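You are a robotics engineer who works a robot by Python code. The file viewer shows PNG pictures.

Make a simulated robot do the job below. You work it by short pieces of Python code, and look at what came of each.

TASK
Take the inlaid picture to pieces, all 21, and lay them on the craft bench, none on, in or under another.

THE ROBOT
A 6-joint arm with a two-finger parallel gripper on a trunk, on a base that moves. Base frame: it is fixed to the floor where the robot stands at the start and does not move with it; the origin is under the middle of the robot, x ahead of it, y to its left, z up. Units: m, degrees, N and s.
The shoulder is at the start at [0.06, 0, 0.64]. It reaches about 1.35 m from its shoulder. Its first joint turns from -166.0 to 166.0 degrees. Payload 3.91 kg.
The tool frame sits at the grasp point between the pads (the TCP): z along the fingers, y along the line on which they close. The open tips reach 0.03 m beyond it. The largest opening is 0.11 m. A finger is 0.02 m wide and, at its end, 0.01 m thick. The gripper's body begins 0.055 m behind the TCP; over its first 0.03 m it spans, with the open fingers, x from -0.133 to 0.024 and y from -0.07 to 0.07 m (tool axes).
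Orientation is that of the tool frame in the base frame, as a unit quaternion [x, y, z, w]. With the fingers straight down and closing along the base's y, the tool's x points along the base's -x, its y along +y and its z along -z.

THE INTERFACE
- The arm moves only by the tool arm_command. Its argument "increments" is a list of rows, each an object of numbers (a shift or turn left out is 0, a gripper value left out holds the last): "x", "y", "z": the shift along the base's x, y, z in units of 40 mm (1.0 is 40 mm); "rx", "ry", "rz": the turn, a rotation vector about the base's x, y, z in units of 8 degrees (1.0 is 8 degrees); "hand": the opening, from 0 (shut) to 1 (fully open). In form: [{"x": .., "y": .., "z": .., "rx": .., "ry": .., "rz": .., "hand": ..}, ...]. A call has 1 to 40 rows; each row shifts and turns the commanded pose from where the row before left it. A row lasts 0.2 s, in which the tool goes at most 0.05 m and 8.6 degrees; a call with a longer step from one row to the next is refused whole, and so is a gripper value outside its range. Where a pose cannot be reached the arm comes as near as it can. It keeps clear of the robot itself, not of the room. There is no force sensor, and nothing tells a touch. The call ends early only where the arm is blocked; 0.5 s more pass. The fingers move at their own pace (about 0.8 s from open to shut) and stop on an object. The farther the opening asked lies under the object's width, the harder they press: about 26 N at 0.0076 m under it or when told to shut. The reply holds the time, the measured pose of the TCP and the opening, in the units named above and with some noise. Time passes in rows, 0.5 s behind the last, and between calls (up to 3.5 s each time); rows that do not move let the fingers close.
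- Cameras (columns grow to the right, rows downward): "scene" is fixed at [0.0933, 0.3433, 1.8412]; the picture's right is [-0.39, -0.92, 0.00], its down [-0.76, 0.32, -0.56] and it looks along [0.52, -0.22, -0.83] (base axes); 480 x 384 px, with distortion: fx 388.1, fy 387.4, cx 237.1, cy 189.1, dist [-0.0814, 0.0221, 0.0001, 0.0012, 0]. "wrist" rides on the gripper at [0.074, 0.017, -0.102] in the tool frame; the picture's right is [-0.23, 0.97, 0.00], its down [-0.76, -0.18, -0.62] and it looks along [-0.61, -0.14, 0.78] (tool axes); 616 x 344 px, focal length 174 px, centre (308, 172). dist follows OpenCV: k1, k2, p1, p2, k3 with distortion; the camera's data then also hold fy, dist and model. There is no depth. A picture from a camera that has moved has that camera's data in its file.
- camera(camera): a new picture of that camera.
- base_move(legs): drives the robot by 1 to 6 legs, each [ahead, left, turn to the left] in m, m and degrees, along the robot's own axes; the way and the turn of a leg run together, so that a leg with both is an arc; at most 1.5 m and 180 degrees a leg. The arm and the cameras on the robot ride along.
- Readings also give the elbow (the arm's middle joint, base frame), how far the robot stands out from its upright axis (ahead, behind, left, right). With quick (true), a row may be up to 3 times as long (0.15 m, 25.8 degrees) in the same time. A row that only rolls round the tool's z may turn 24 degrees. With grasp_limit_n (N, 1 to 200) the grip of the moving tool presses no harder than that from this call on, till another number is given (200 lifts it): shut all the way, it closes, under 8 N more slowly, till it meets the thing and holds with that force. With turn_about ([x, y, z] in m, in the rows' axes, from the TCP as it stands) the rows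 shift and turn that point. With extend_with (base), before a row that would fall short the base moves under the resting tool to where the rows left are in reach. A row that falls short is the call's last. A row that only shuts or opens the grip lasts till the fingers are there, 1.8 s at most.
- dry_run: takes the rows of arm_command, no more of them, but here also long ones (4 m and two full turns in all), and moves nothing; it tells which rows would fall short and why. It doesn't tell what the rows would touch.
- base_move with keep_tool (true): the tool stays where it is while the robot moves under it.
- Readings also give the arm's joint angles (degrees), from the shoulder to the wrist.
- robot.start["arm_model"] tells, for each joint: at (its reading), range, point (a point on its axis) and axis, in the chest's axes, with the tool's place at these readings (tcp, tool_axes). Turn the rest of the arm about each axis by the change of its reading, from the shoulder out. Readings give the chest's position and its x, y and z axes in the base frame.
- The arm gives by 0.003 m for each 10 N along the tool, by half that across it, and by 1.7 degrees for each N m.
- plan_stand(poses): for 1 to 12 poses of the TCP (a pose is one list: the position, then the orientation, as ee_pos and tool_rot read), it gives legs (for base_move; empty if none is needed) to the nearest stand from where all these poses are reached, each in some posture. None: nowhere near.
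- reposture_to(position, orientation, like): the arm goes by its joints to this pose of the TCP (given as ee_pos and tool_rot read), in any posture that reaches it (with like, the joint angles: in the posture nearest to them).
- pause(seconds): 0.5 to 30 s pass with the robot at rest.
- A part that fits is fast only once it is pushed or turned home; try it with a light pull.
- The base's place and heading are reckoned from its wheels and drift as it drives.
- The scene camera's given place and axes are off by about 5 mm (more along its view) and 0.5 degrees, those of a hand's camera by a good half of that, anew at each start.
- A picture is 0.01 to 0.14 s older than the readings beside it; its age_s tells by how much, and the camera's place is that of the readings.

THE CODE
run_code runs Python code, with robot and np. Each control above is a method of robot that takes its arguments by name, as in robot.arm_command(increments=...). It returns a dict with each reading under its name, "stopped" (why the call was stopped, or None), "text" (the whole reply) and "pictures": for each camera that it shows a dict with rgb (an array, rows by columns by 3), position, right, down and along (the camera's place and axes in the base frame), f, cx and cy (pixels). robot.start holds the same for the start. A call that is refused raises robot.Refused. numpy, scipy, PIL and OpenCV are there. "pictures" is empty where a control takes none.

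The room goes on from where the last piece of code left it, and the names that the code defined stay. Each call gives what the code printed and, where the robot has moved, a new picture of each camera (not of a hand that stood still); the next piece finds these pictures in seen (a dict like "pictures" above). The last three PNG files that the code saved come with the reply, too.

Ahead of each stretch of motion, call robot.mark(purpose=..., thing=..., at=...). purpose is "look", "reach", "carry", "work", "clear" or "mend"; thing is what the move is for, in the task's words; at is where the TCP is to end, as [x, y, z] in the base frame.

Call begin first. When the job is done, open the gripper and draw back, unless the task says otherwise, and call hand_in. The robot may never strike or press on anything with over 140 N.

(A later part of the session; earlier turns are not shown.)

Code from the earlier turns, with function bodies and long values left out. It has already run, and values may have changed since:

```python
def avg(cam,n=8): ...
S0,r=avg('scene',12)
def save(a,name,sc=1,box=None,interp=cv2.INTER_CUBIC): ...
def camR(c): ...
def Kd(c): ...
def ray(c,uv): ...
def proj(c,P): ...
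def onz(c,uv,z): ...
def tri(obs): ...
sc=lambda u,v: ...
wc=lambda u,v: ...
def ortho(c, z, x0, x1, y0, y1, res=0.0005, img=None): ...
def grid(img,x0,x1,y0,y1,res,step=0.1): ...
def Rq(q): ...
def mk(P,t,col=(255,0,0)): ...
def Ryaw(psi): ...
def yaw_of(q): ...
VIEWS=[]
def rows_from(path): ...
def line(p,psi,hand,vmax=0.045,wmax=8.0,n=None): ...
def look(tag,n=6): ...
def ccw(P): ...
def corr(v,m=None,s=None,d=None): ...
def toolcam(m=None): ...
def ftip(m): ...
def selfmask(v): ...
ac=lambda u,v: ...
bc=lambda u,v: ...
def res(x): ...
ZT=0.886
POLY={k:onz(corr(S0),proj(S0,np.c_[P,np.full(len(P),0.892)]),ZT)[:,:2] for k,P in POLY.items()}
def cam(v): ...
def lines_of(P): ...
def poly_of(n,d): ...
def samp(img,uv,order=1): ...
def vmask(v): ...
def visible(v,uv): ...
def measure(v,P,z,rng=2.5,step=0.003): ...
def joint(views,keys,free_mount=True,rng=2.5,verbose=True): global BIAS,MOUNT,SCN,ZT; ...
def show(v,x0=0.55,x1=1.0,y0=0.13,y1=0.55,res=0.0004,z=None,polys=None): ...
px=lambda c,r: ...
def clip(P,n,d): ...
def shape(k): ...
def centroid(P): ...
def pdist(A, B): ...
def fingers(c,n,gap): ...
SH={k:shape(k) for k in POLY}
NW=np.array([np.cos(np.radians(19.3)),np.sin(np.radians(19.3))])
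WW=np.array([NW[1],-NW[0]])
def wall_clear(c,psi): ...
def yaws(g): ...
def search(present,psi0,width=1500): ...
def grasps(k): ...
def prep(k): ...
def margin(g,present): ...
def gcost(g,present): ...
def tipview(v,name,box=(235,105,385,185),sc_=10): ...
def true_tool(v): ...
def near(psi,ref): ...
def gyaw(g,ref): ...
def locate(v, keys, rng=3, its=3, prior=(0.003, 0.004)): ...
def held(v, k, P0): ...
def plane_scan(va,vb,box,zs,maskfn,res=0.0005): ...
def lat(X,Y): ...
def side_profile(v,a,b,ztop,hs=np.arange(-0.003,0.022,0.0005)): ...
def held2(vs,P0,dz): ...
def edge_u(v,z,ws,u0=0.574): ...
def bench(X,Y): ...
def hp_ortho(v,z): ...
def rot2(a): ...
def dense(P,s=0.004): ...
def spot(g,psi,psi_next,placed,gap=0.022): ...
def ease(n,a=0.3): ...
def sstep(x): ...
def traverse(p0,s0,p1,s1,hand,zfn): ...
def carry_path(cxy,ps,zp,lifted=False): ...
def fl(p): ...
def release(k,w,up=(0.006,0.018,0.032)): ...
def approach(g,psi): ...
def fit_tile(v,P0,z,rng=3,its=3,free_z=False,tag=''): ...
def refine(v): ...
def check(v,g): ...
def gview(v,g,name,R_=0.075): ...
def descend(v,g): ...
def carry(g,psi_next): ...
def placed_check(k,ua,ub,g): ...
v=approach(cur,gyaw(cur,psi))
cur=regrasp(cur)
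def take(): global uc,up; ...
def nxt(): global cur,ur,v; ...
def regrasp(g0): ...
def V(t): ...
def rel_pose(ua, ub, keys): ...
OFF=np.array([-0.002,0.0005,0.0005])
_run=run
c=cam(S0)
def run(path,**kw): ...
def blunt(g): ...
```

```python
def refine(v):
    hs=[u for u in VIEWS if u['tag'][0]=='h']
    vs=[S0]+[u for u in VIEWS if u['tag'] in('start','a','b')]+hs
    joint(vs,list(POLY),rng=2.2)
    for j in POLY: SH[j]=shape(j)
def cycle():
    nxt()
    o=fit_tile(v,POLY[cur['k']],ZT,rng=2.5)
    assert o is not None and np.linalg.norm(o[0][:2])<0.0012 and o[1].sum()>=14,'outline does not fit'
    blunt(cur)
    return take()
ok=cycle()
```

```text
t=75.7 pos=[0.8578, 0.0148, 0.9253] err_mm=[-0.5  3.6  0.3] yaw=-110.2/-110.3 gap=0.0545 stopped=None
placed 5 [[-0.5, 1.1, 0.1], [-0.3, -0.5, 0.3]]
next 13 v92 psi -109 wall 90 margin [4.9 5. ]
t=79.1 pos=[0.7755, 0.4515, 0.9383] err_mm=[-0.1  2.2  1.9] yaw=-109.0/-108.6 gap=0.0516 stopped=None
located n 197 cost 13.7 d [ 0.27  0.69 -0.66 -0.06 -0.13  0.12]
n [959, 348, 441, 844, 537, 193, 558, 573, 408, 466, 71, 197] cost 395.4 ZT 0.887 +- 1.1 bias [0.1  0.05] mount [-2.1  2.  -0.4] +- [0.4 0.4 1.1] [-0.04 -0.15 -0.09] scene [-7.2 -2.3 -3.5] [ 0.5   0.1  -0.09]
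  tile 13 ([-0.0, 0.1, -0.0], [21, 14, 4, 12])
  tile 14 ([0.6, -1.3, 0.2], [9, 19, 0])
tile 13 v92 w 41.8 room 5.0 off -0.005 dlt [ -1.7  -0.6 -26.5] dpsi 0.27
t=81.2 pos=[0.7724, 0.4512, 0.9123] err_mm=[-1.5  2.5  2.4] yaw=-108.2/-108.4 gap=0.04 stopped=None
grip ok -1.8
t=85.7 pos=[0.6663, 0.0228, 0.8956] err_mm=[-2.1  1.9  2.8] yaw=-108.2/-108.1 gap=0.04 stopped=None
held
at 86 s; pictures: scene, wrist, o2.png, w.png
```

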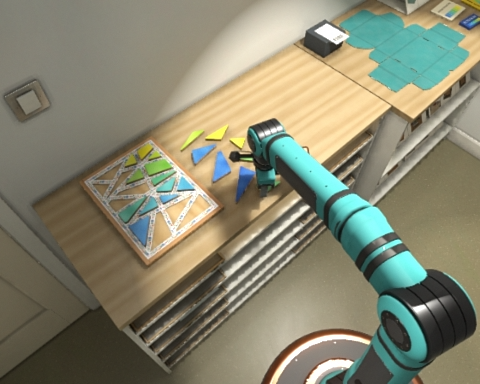

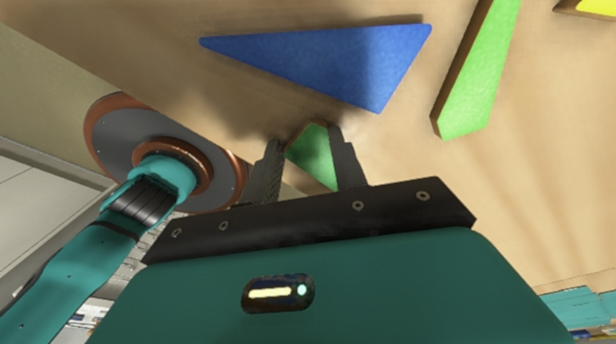

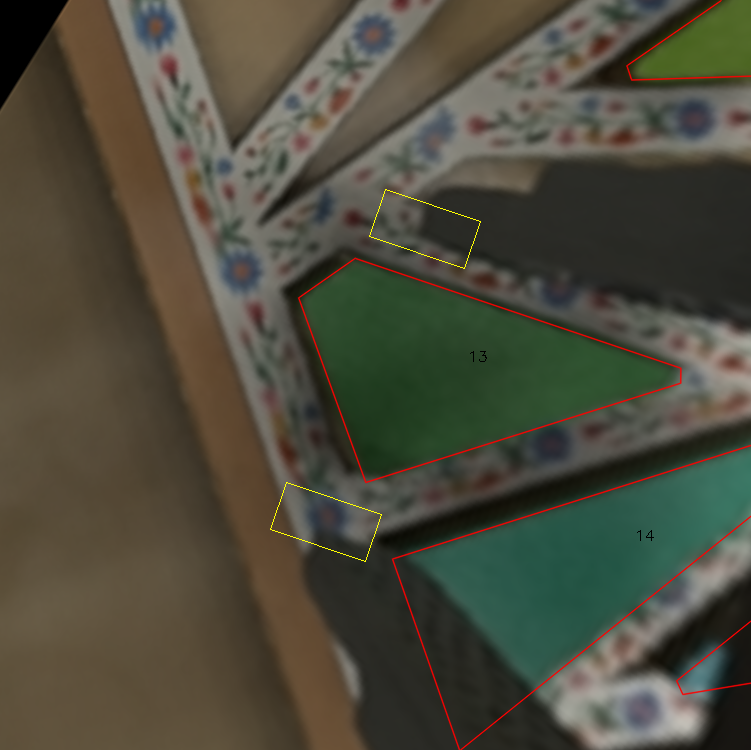

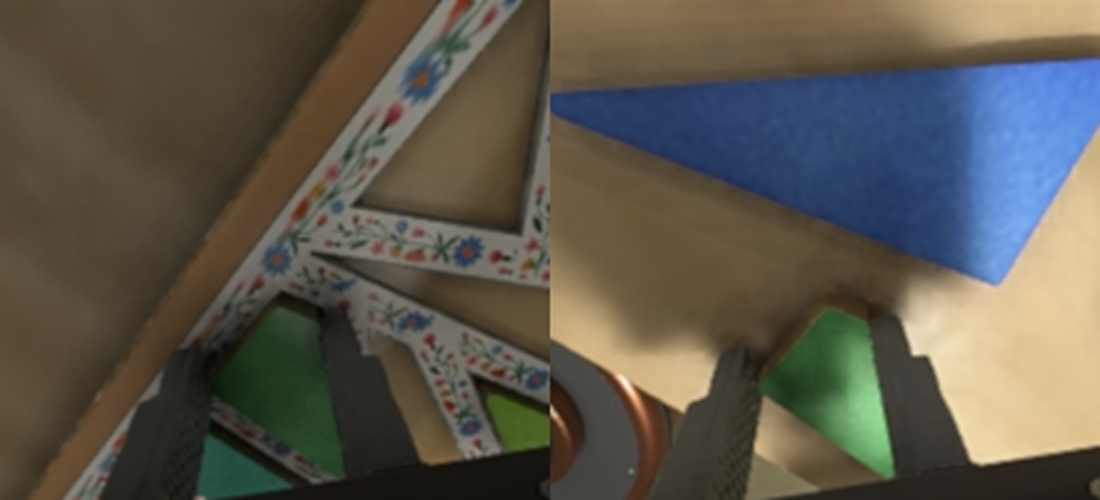

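```python
ok=cycle()
```

```text
t=87.3 pos=[0.6674, 0.023, 0.9254] err_mm=[-1.   2.1  0.6] yaw=-108.2/-108.1 gap=0.053 stopped=None
placed 13 [[0.9, 1.5, -1.0], [-0.0, 1.9, -0.0]]
next 16 v86 psi -108 wall 173 margin [3.2 3.3]
t=89.9 pos=[0.7345, 0.3124, 0.9393] err_mm=[-1.9  1.6  2.8] yaw=-108.3/-108.3 gap=0.033 stopped=None
located n 422 cost 77.5 d [-0.23 -0.83  0.09  0.26  0.08  0.02]
n [959, 349, 441, 843, 536, 193, 558, 573, 408, 465, 71, 197, 422] cost 447.5 ZT 0.887 +- 1.1 bias [0.09 0.05] mount [-2.2  2.1 -0.3] +- [0.4 0.3 1.1] [-0.01 -0.15 -0.09] scene [-6.9 -1.8 -4. ] [ 0.46  0.09 -0.09]
  tile 16 ([-0.1, -0.0, -0.1], [14, 0, 8])
  tile 11 ([0.1, 1.0, -0.5], [4, 22, 4])
  tile 15 ([0.1, -0.0, 0.1], [11, 22, 19])
tile 16 v86 w 26.6 room 3.2 off 0 dlt [ -1.1  -0.8 -27.6] dpsi 0.01
t=92.1 pos=[0.7345, 0.312, 0.911] err_mm=[-0.7  2.   2.1] yaw=-108.3/-108.3 gap=0.0251 stopped=None
grip ok -1.5
t=95.9 pos=[0.975, 0.0845, 0.8941] err_mm=[-2.4  2.   2.2] yaw=-90.2/-90.0 gap=0.0251 stopped=None
held
at 96 s; pictures: scene, wrist, o2.png, w.png
```

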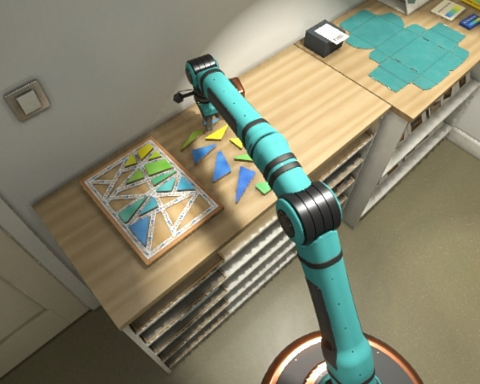

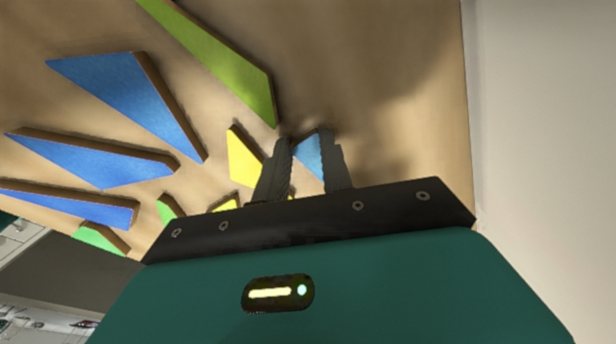

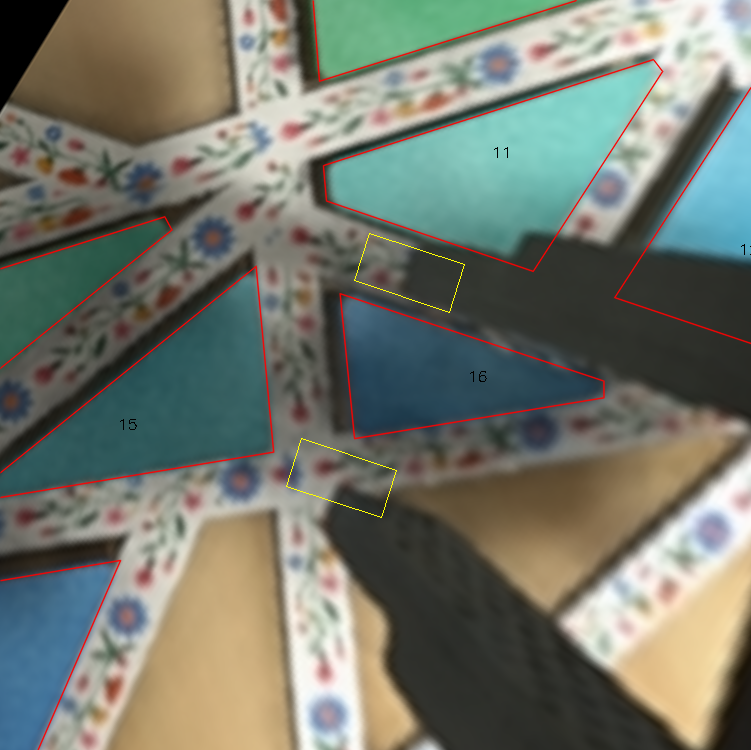

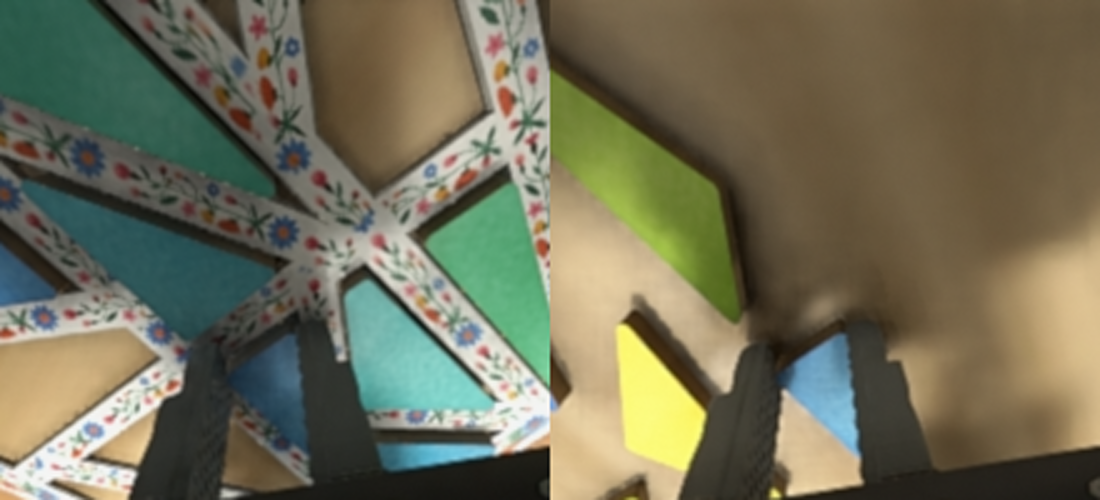

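```python
ok=cycle()
```

```text
t=97.4 pos=[0.9777, 0.0849, 0.9238] err_mm=[ 0.3  2.4 -0.1] yaw=-90.2/-90.0 gap=0.0375 stopped=None
placed 16 [[-0.2, 1.0, -1.2], [1.4, 0.7, -0.8]]
next 11 v104 psi -72 wall 180 margin [3. 3.]
t=99.6 pos=[0.7711, 0.2855, 0.9367] err_mm=[-1.9  1.2  0.2] yaw=-72.0/-72.2 gap=0.039 stopped=None
located n 358 cost 44.3 d [ 0.74 -1.33 -0.13  0.2   0.05 -0.09]
n [959, 349, 444, 845, 539, 193, 558, 574, 408, 468, 71, 196, 422, 358] cost 484.2 ZT 0.8869 +- 1.1 bias [0.09 0.05] mount [-2.4  2.1 -0.2] +- [0.3 0.3 1.1] [-0.01 -0.13 -0.08] scene [-6.5 -1.5 -4.5] [ 0.45  0.1  -0.09]
  tile 11 ([-0.1, 0.2, -0.4], [15, 9, 14])
  tile 10 ([-0.1, -0.0, -0.1], [7, 0, 9, 8])
  tile 12 ([0.8, -0.1, -0.6], [11, 11, 0])
tile 11 v104 w 33.1 room 3.0 off 0 dlt [ -0.9  -0.8 -25.4] dpsi -0.18
t=101.3 pos=[0.7707, 0.2846, 0.9117] err_mm=[-1.4  1.1  0.6] yaw=-72.3/-72.4 gap=0.0311 stopped=None
grip ok -2.0
t=105.8 pos=[0.7141, -0.0358, 0.8954] err_mm=[-0.7  3.3  1.3] yaw=-63.9/-63.9 gap=0.0311 stopped=None
held
at 106 s; pictures: scene, wrist, o2.png, w.png
```

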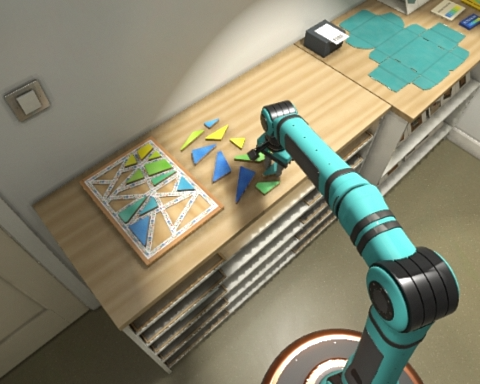

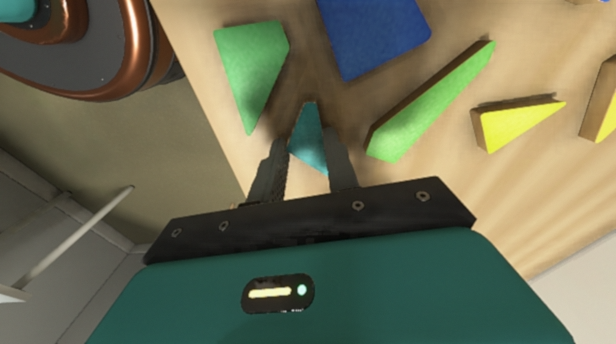

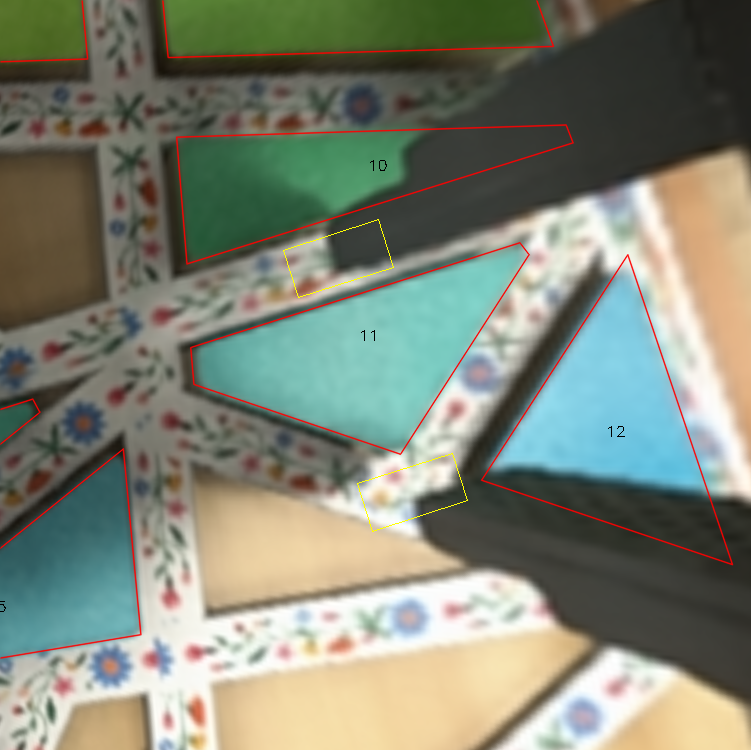

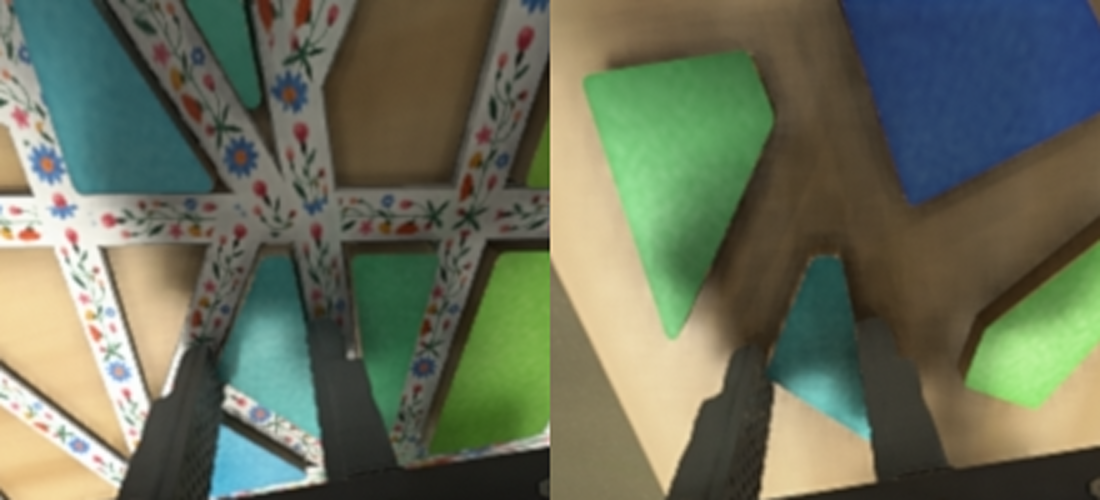

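```python
ok=cycle()
```

```text
t=107.2 pos=[0.7114, -0.0381, 0.9292] err_mm=[-3.4  1.   3.1] yaw=-63.9/-63.9 gap=0.0441 stopped=None
placed 11 [[0.0, 1.6, 1.8], [-0.3, 1.2, 2.0]]
next 7 v86 psi -55 wall 54 margin [5.9 6. ]
t=110.9 pos=[0.8465, 0.3547, 0.9377] err_mm=[-2.1  1.3  1.3] yaw=-55.5/-55.3 gap=0.0454 stopped=None
located n 233 cost 20.3 d [-0.1   0.15 -0.46  0.24 -0.21 -0.01]
n [958, 346, 444, 842, 538, 193, 558, 573, 408, 465, 71, 197, 421, 357, 233] cost 502.9 ZT 0.8871 +- 1.1 bias [0.09 0.05] mount [-2.4  2.2 -0.2] +- [0.3 0.3 1.1] [-0.03 -0.12 -0.07] scene [-6.2 -1.5 -4.5] [ 0.45  0.1  -0.1 ]
  tile 7 ([-0.0, 0.0, -0.1], [11, 15, 18])
  tile 8 ([0.1, 0.2, -0.1], [0, 0, 14, 13])
  tile 10 None
tile 7 v86 w 33.3 room 5.9 off -0.0025 dlt [ -0.2   0.1 -26. ] dpsi 0.2
t=112.7 pos=[0.8473, 0.3545, 0.9118] err_mm=[-1.1  1.   1.4] yaw=-55.3/-55.1 gap=0.0313 stopped=None
grip ok -2.0
t=117.6 pos=[0.9246, -0.0209, 0.8947] err_mm=[-1.3  3.6  1.3] yaw=-53.2/-53.1 gap=0.0313 stopped=None
held
at 118 s; pictures: scene, wrist, o2.png, w.png
```

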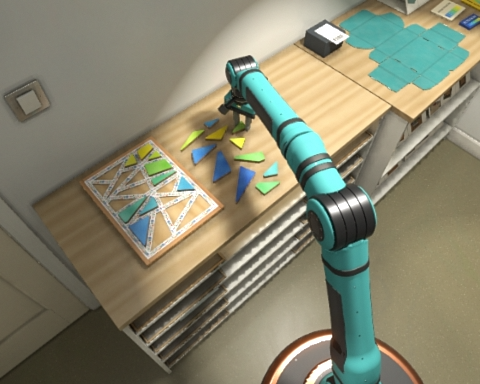

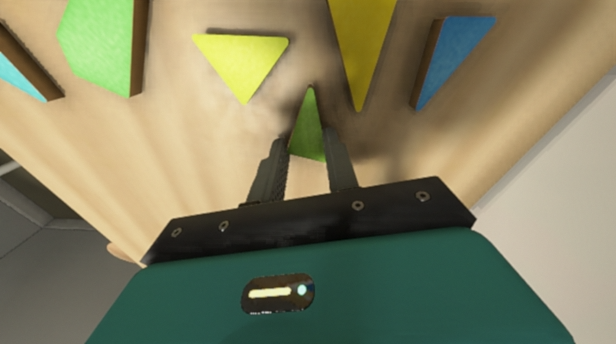

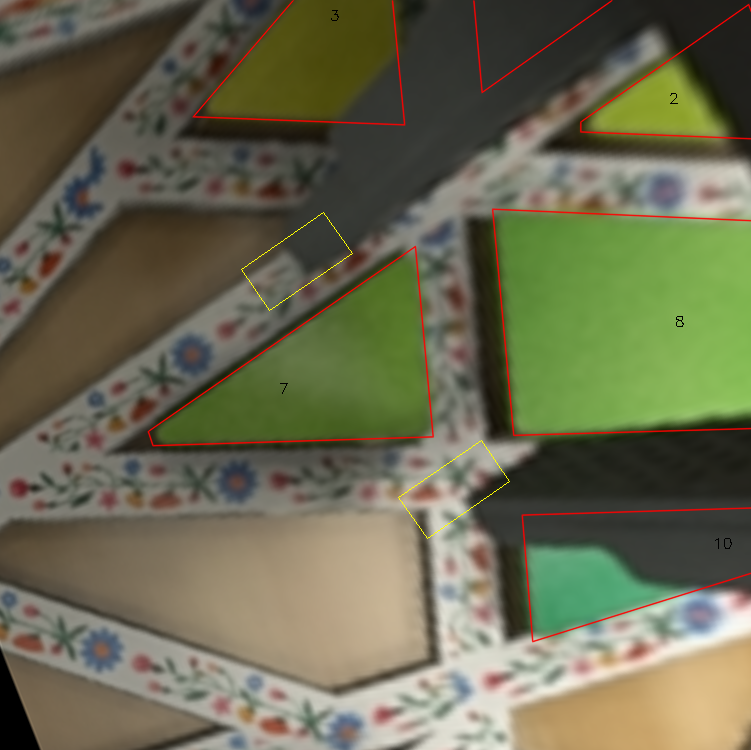

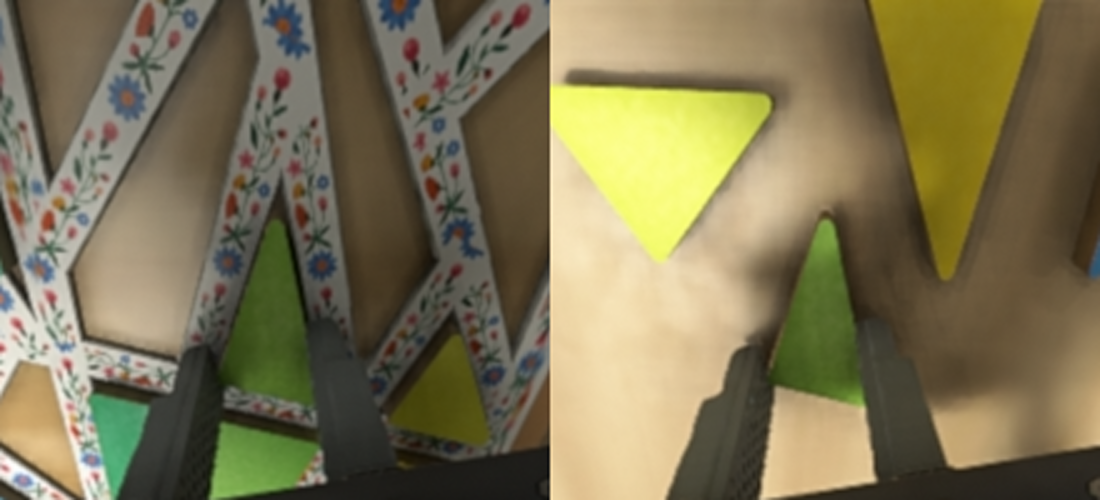

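```python
ok=cycle()
```

```text
t=119.1 pos=[0.9239, -0.0214, 0.9257] err_mm=[-2.   3.1  0.3] yaw=-53.2/-53.1 gap=0.0443 stopped=None
placed 7 [[-0.1, 1.1, -0.3], [0.7, 1.3, 0.5]]
next 14 v88 psi -51 wall 136 margin [3.6 3.7]
t=123.4 pos=[0.7242, 0.4317, 0.9376] err_mm=[-1.3 -0.1  1. ] yaw=-51.2/-51.1 gap=0.0457 stopped=None
located n 125 cost 12.5 d [-0.74 -0.71 -0.99  0.02 -0.26  0.02]
n [957, 346, 444, 842, 538, 193, 557, 571, 406, 464, 71, 197, 421, 358, 234, 125] cost 514.0 ZT 0.8871 +- 1.1 bias [0.09 0.05] mount [-2.4  2.2 -0.2] +- [0.3 0.3 1.1] [-0.03 -0.13 -0.06] scene [-6.3 -1.4 -4.4] [ 0.46  0.1  -0.11]
  tile 14 ([-0.0, 0.1, -0.1], [29, 24, 12])
  tile 19 ([-0.3, -0.1, -0.1], [22, 5, 25])
tile 14 v88 w 38.3 room 3.6 off -0.0025 dlt [ -0.1   0.8 -26.1] dpsi 0.16
t=125.1 pos=[0.7243, 0.4343, 0.9108] err_mm=[-1.1  1.7  0.4] yaw=-51.3/-51.0 gap=0.0365 stopped=None
grip ok -1.8
t=130.8 pos=[0.8473, -0.045, 0.8949] err_mm=[-1.7  2.2  1.6] yaw=-51.2/-51.1 gap=0.0365 stopped=None
held
at 131 s; pictures: scene, wrist, o2.png, w.png
```

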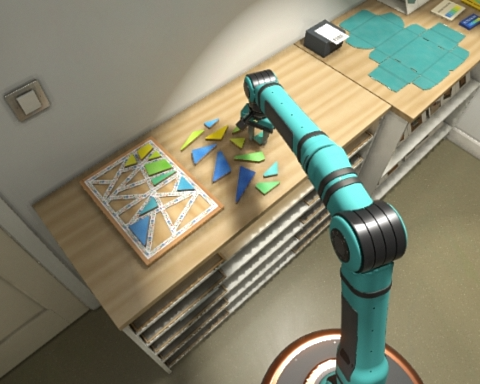

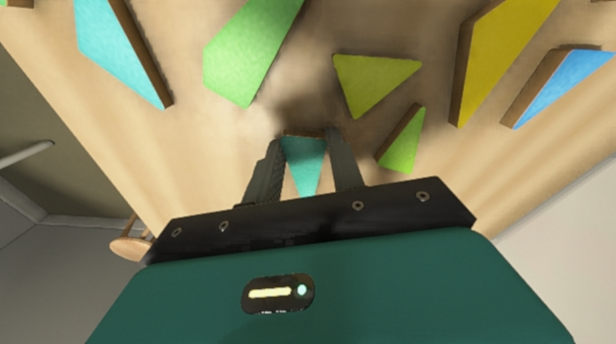

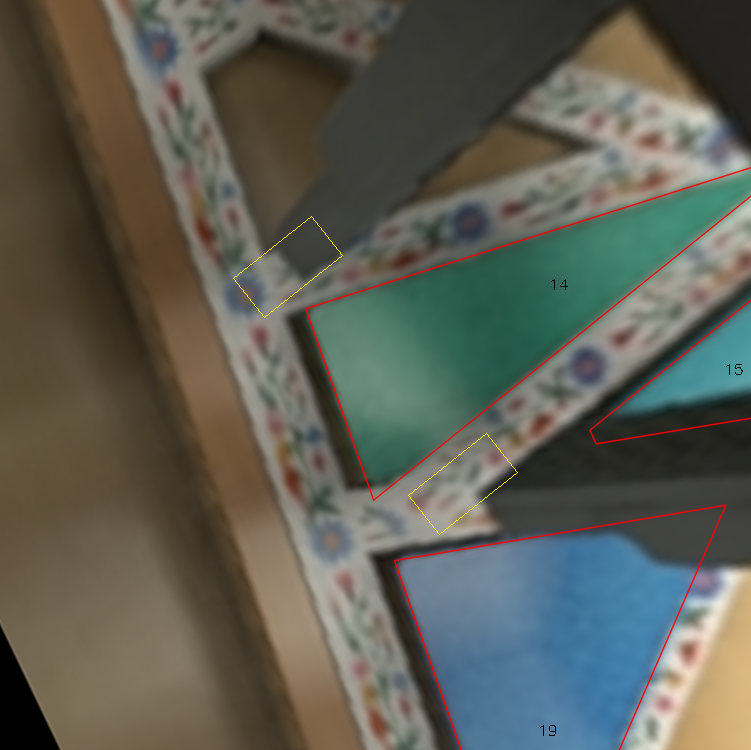

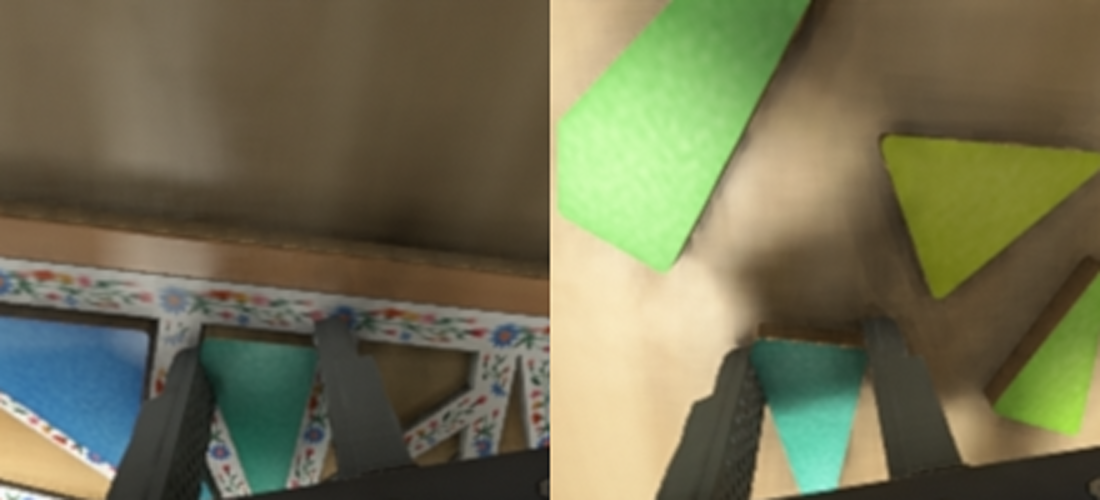

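```python
ok=cycle()
```

```text
t=132.3 pos=[0.8469, -0.0464, 0.9278] err_mm=[-2.1  0.8  2.5] yaw=-51.2/-51.1 gap=0.0486 stopped=None
placed 14 [[0.6, 2.0, 1.0], [1.3, 1.6, -0.6]]
next 15 v94 psi -51 wall 159 margin [6. 6.]
t=136.1 pos=[0.7311, 0.3437, 0.9389] err_mm=[-2.2  2.7  2.3] yaw=-51.1/-51.1 gap=0.0428 stopped=None
located n 94 cost 12.8 d [-1.64  0.43 -0.08  0.02 -0.09  0.02]
n [957, 346, 444, 842, 537, 193, 558, 573, 407, 466, 71, 196, 422, 358, 233, 124, 93] cost 525.7 ZT 0.8871 +- 1.1 bias [0.09 0.04] mount [-2.3  2.2 -0.3] +- [0.3 0.3 1.1] [-0.04 -0.13 -0.06] scene [-6.2 -1.4 -4.3] [ 0.46  0.11 -0.11]
  tile 15 ([-0.2, 0.2, -0.2], [11, 14, 19])
tile 15 v94 w 31.2 room 6.0 off 0 dlt [  0.6  -0.8 -28.1] dpsi 0.14
t=138.3 pos=[0.7317, 0.3418, 0.9104] err_mm=[-2.2  1.6  1.9] yaw=-51.2/-50.9 gap=0.0294 stopped=None
grip ok -1.8
t=142.8 pos=[0.7094, -0.1036, 0.8936] err_mm=[-2.6  0.   2.3] yaw=-37.3/-37.2 gap=0.0294 stopped=None
held
at 143 s; pictures: scene, wrist, o2.png, w.png
```

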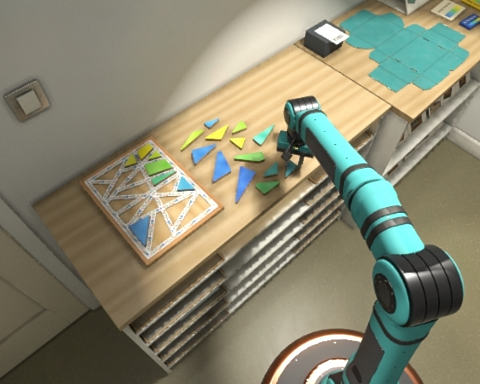

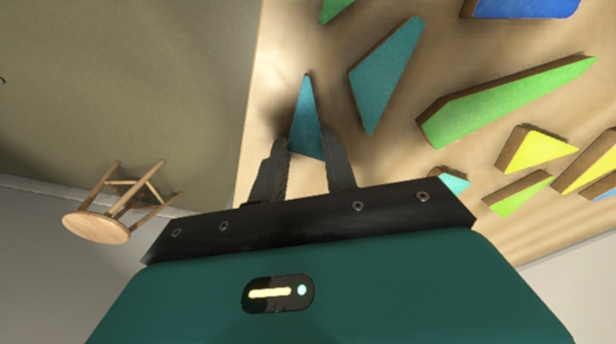

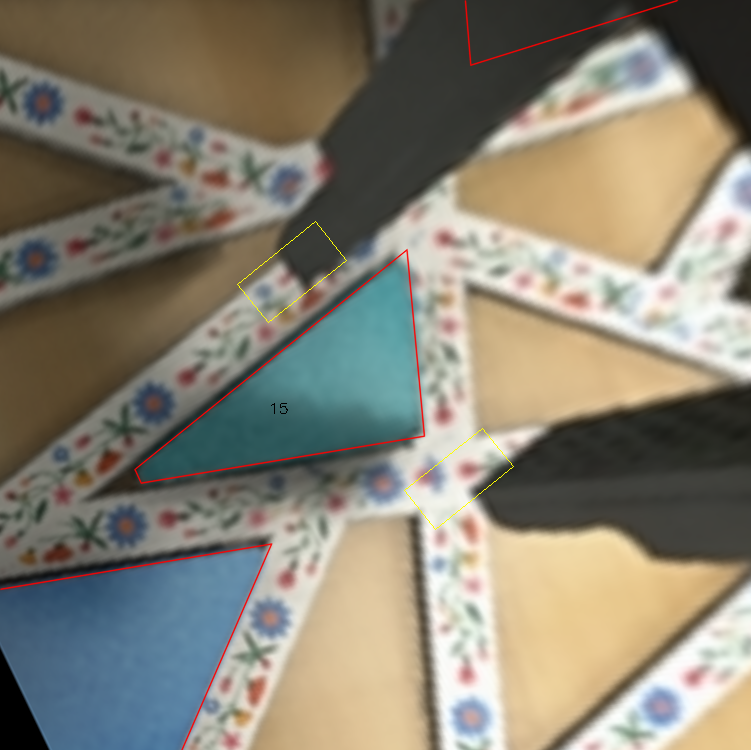

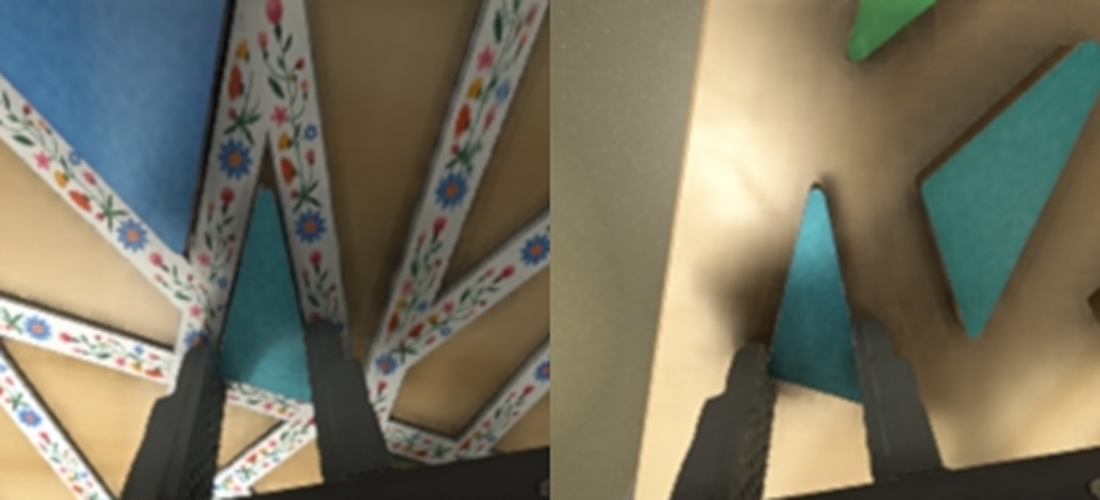

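```python
ok=cycle()
```

```text
t=145.1 pos=[0.7106, -0.1026, 0.9242] err_mm=[-1.4  1.   0.9] yaw=-37.3/-37.2 gap=0.0417 stopped=None
placed 15 [[-0.8, 0.3, 0.6], [-1.6, -1.5, 0.6]]
next 19 v80 psi -24 wall 157 margin [6. 6.]
t=149.4 pos=[0.6764, 0.4042, 0.9378] err_mm=[-0.9  2.   1.2] yaw=-23.7/-23.5 gap=0.0685 stopped=None
located n 75 cost 5.3 d [ 0.33 -0.21  1.07 -0.05 -0.03 -0.04]
n [957, 346, 444, 842, 537, 193, 558, 573, 408, 465, 71, 196, 422, 358, 232, 124, 93, 75] cost 534.4 ZT 0.887 +- 1.1 bias [0.09 0.04] mount [-2.3  2.1 -0.3] +- [0.3 0.3 1.1] [-0.03 -0.14 -0.06] scene [-6.4 -1.4 -4.2] [ 0.46  0.1  -0.11]
  tile 19 ([-0.0, 0.0, 0.0], [30, 20, 25])
tile 19 v80 w 56.3 room 6.0 off 0 dlt [ -1.6  -1.  -27.4] dpsi 0.2
t=151.4 pos=[0.6743, 0.4027, 0.9113] err_mm=[-1.5  1.4  2.1] yaw=-23.4/-23.3 gap=0.0546 stopped=None
grip ok -1.7
t=157.2 pos=[0.8051, -0.0952, 0.8946] err_mm=[-1.7  0.7  2.4] yaw=3.9/4.1 gap=0.0544 stopped=None
held
at 157 s; pictures: scene, wrist, o2.png, w.png
```

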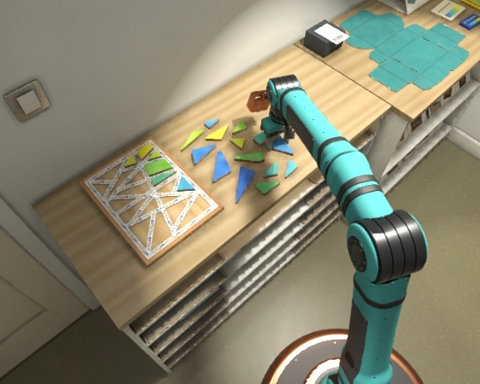

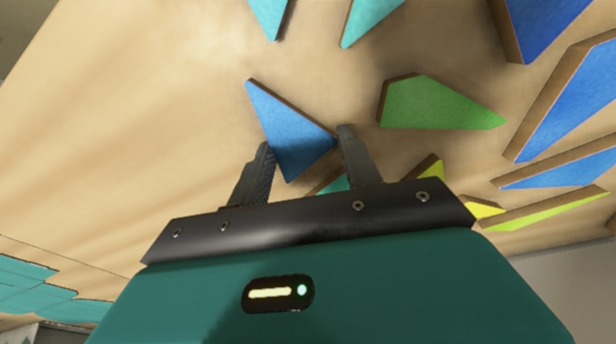

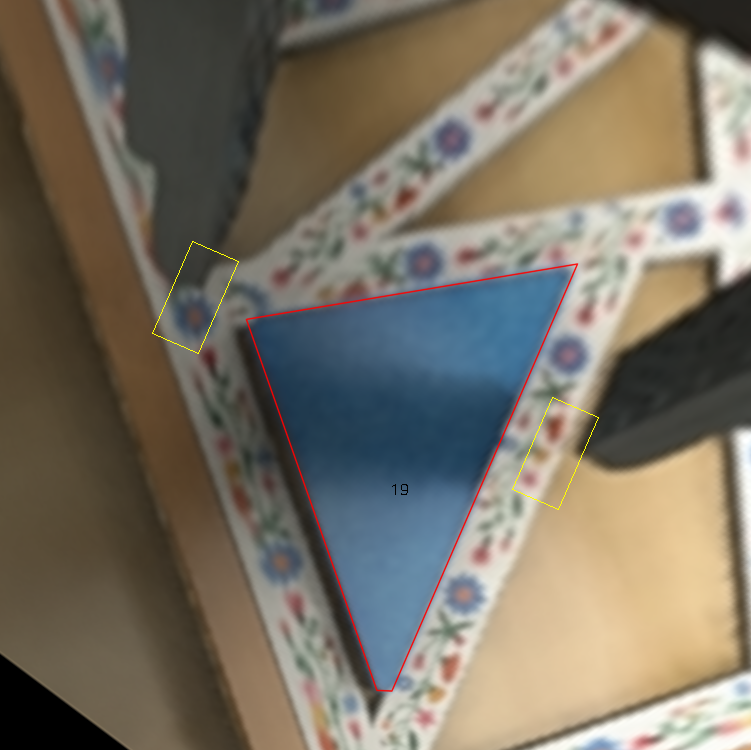

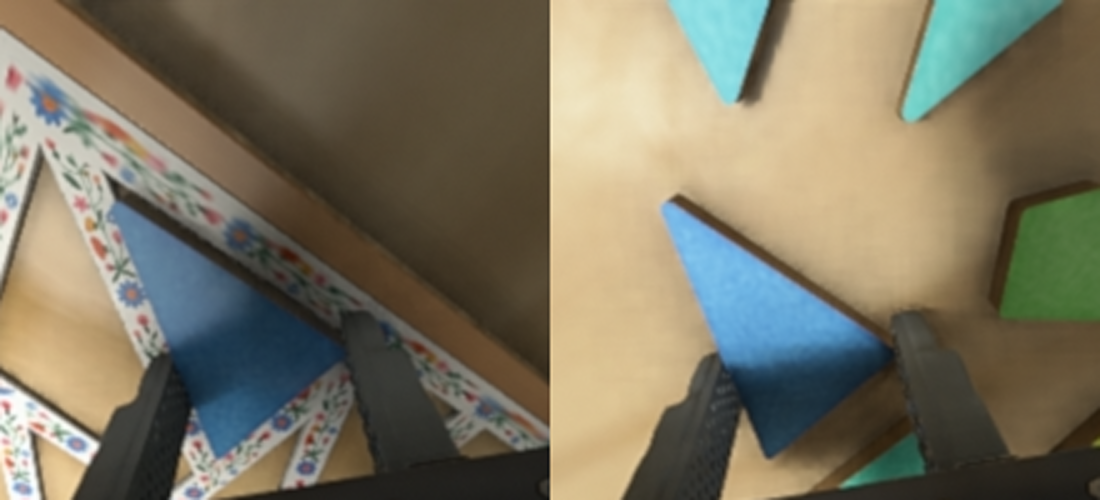

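```python
ok=cycle()
```

```text
t=158.8 pos=[0.8047, -0.0961, 0.9243] err_mm=[-2.1 -0.2  0.1] yaw=3.9/4.1 gap=0.0675 stopped=None
placed 19 [[0.1, 0.2, -0.7], [-0.2, 0.6, -0.1]]
next 12 v76 psi 19 wall 144 margin [6. 6.]
t=162.1 pos=[0.7567, 0.2449, 0.9381] err_mm=[-2.1  1.8  1.6] yaw=18.5/18.6 gap=0.0543 stopped=None
located n 68 cost 9.7 d [ 0.21 -0.14 -0.47 -0.05  0.01 -0.03]
n [957, 346, 444, 842, 536, 193, 558, 573, 408, 465, 71, 196, 422, 358, 232, 124, 93, 75, 68] cost 544.4 ZT 0.8871 +- 1.1 bias [0.09 0.05] mount [-2.3  2.1 -0.3] +- [0.3 0.3 1.1] [-0.03 -0.13 -0.07] scene [-6.5 -1.5 -4.3] [ 0.46  0.1  -0.1 ]
  tile 12 ([-0.1, -0.0, 0.2], [19, 15, 15])
tile 12 v75 w 41.7 room 6.3 off 0 dlt [  0.9  -0.5 -25.6] dpsi 0.5
t=164.1 pos=[0.758, 0.2437, 0.9123] err_mm=[-1.7  1.1  1.3] yaw=19.1/19.1 gap=0.0402 stopped=None
grip ok -1.5
t=168.1 pos=[0.935, -0.0795, 0.8959] err_mm=[-1.8  0.5  2. ] yaw=20.1/20.2 gap=0.0402 stopped=None
held
at 168 s; pictures: scene, wrist, o2.png, w.png
```

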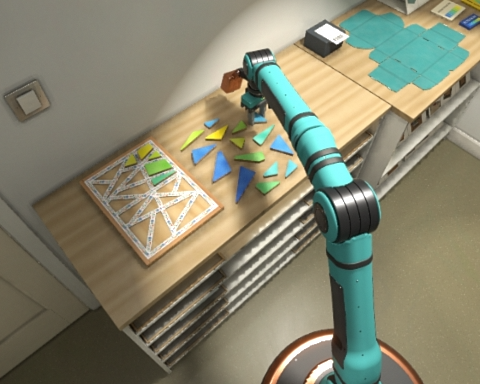

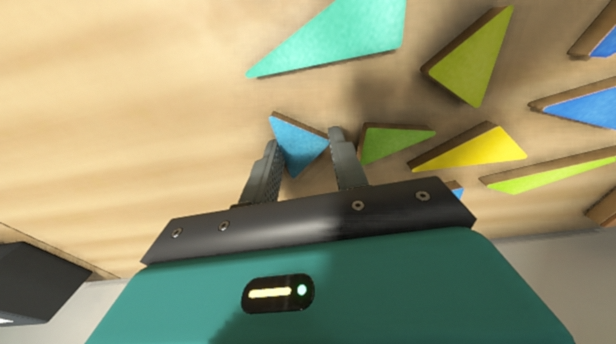

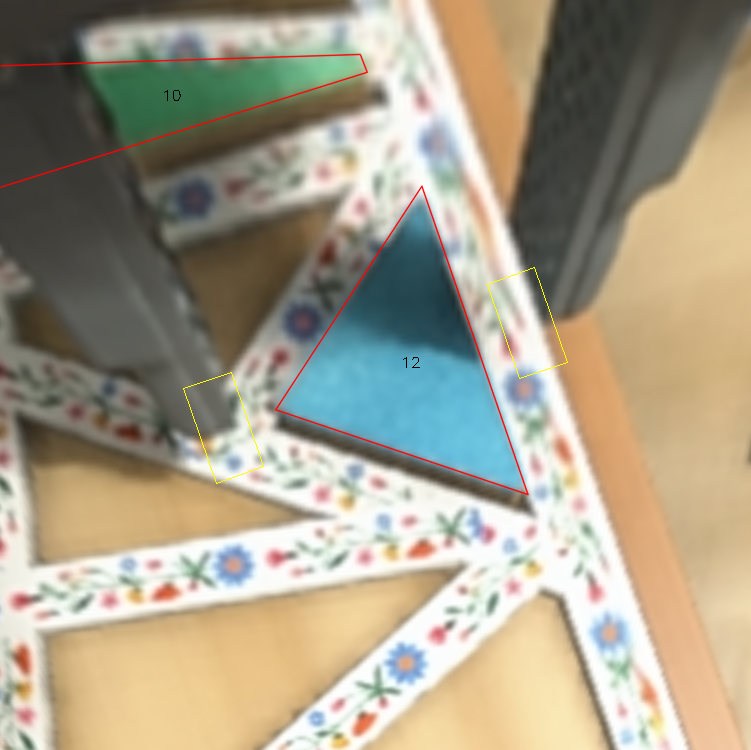

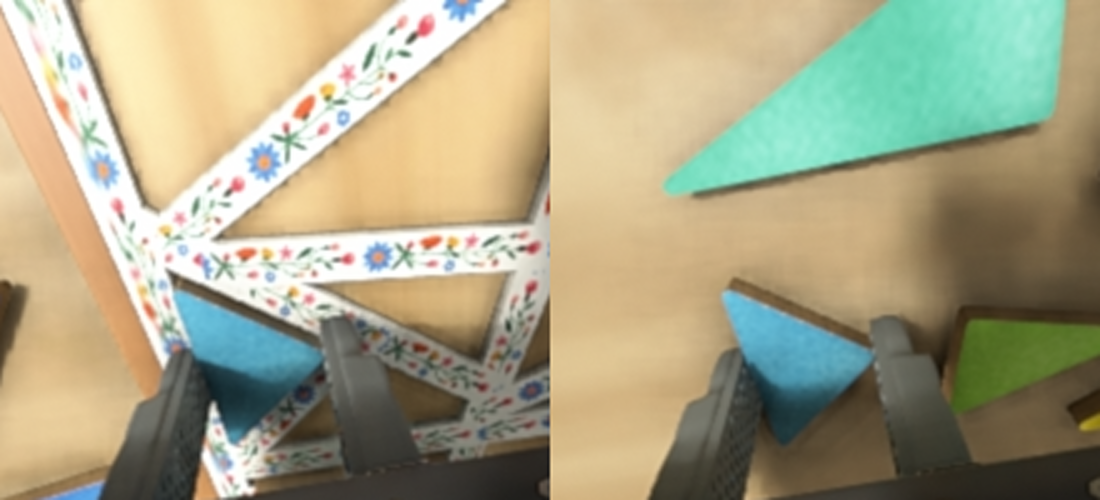

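```python
ok=cycle()
```

```text
t=170.4 pos=[0.9355, -0.0787, 0.9265] err_mm=[-1.3  1.3  0.6] yaw=20.1/20.2 gap=0.0523 stopped=None
placed 12 [[0.1, -2.1, -1.1], [-0.5, -0.9, 0.4]]
next 8 v94 psi 20 wall 43 margin [6. 6.]
t=173.9 pos=[0.847, 0.2934, 0.9383] err_mm=[-2.1  2.1  1.7] yaw=19.7/19.9 gap=0.0855 stopped=None
located n 179 cost 14.4 d [-0.75  0.05 -0.29  0.06  0.    0.11]
n [957, 346, 443, 842, 537, 193, 558, 574, 408, 465, 71, 196, 421, 358, 231, 124, 93, 75, 68, 178] cost 557.4 ZT 0.8871 +- 1.1 bias [0.09 0.05] mount [-2.2  2.2 -0.4] +- [0.3 0.3 1.1] [-0.04 -0.13 -0.06] scene [-6.6 -1.3 -4.2] [ 0.46  0.09 -0.12]
  tile 8 ([0.0, -0.0, -0.2], [24, 13, 21, 15])
  tile 10 ([-0.1, 0.2, 0.1], [26, 1, 26, 8])
tile 8 v94 w 73.2 room 6.0 off 0 dlt [  1.1  -0.8 -26.8] dpsi 0.4
t=175.8 pos=[0.8484, 0.2917, 0.9133] err_mm=[-1.7  1.1  3.6] yaw=20.3/20.3 gap=0.072 stopped=None
grip ok -1.2
t=180.4 pos=[0.9933, -0.1539, 0.8959] err_mm=[-2.8 -1.4  3.3] yaw=63.8/63.8 gap=0.072 stopped=None
held
at 180 s; pictures: scene, wrist, o2.png, w.png
```

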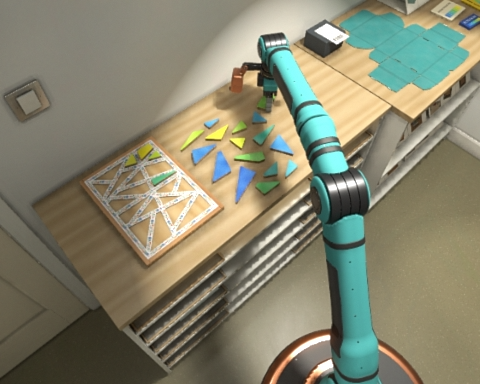

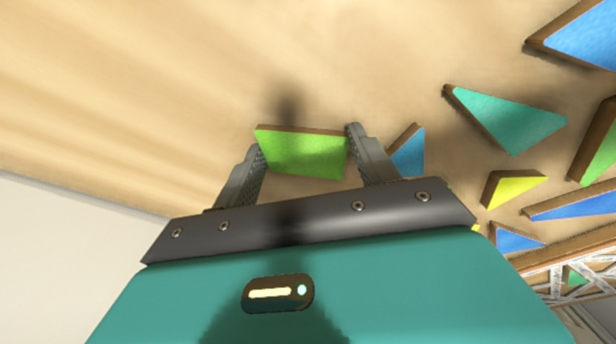

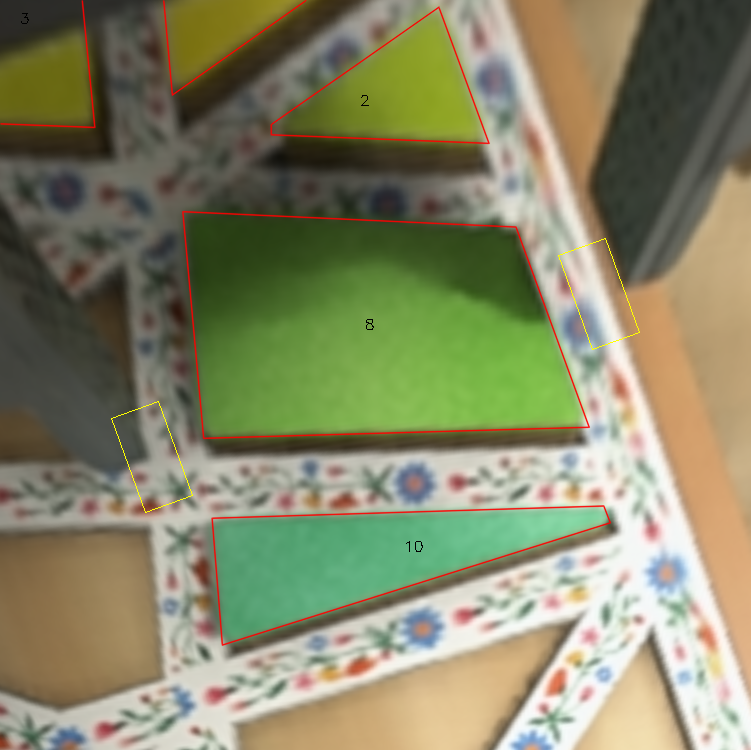

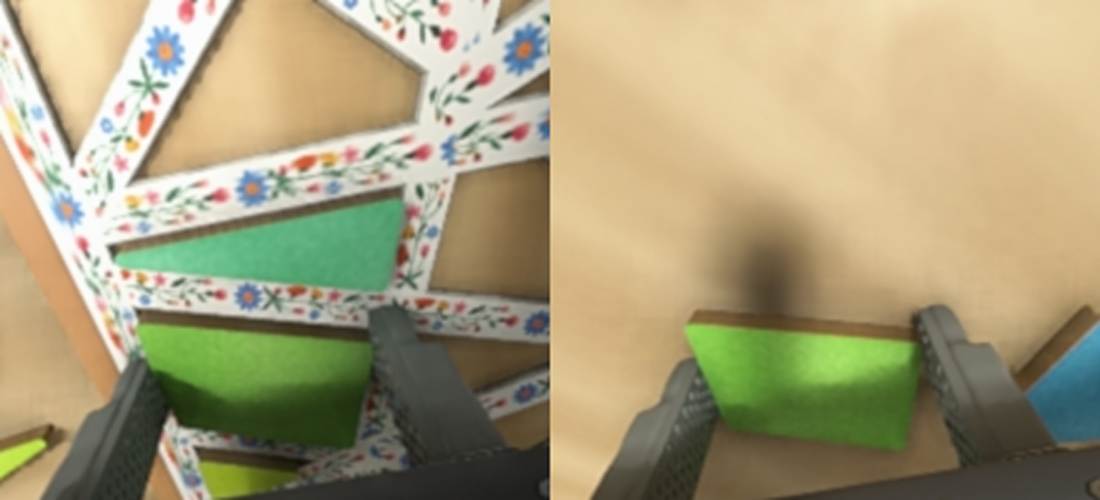

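```python
ok=cycle()
```

```text
t=182.6 pos=[0.9942, -0.1513, 0.9247] err_mm=[-1.9  1.2  0.1] yaw=63.8/63.8 gap=0.084 stopped=None
placed 8 [[-2.1, -3.3, 0.2], [-0.9, -1.4, 0.2]]
next 10 v87 psi 107 wall 131 margin [6. 6.]
t=187.0 pos=[0.8092, 0.3199, 0.9383] err_mm=[ 0.3 -0.5  1.7] yaw=107.4/107.5 gap=0.0365 stopped=None
located n 180 cost 23.4 d [ 0.69 -0.02 -0.09 -0.1   0.03 -0.21]
n [959, 347, 444, 844, 538, 193, 558, 574, 408, 467, 71, 196, 423, 359, 232, 124, 93, 75, 69, 179, 180] cost 574.7 ZT 0.8872 +- 1.1 bias [0.09 0.04] mount [-2.1  2.2 -0.5] +- [0.3 0.2 1.1] [-0.04 -0.13 -0.06] scene [-6.8 -1.4 -4. ] [ 0.47  0.09 -0.11]
  tile 10 ([0.1, -0.3, -0.2], [22, 1, 26, 7])
tile 10 v87 w 24.9 room 6.0 off 0 dlt [ -0.6   1.9 -26.4] dpsi 0.0
t=188.9 pos=[0.807, 0.3223, 0.9115] err_mm=[-1.3 -0.   1.2] yaw=107.4/107.5 gap=0.0233 stopped=None
grip ok -1.6
t=193.3 pos=[0.9815, 0.0082, 0.8945] err_mm=[-0.8  0.2  1.5] yaw=116.1/116.4 gap=0.0233 stopped=None
held
at 193 s; pictures: scene, wrist, o2.png, w.png
```

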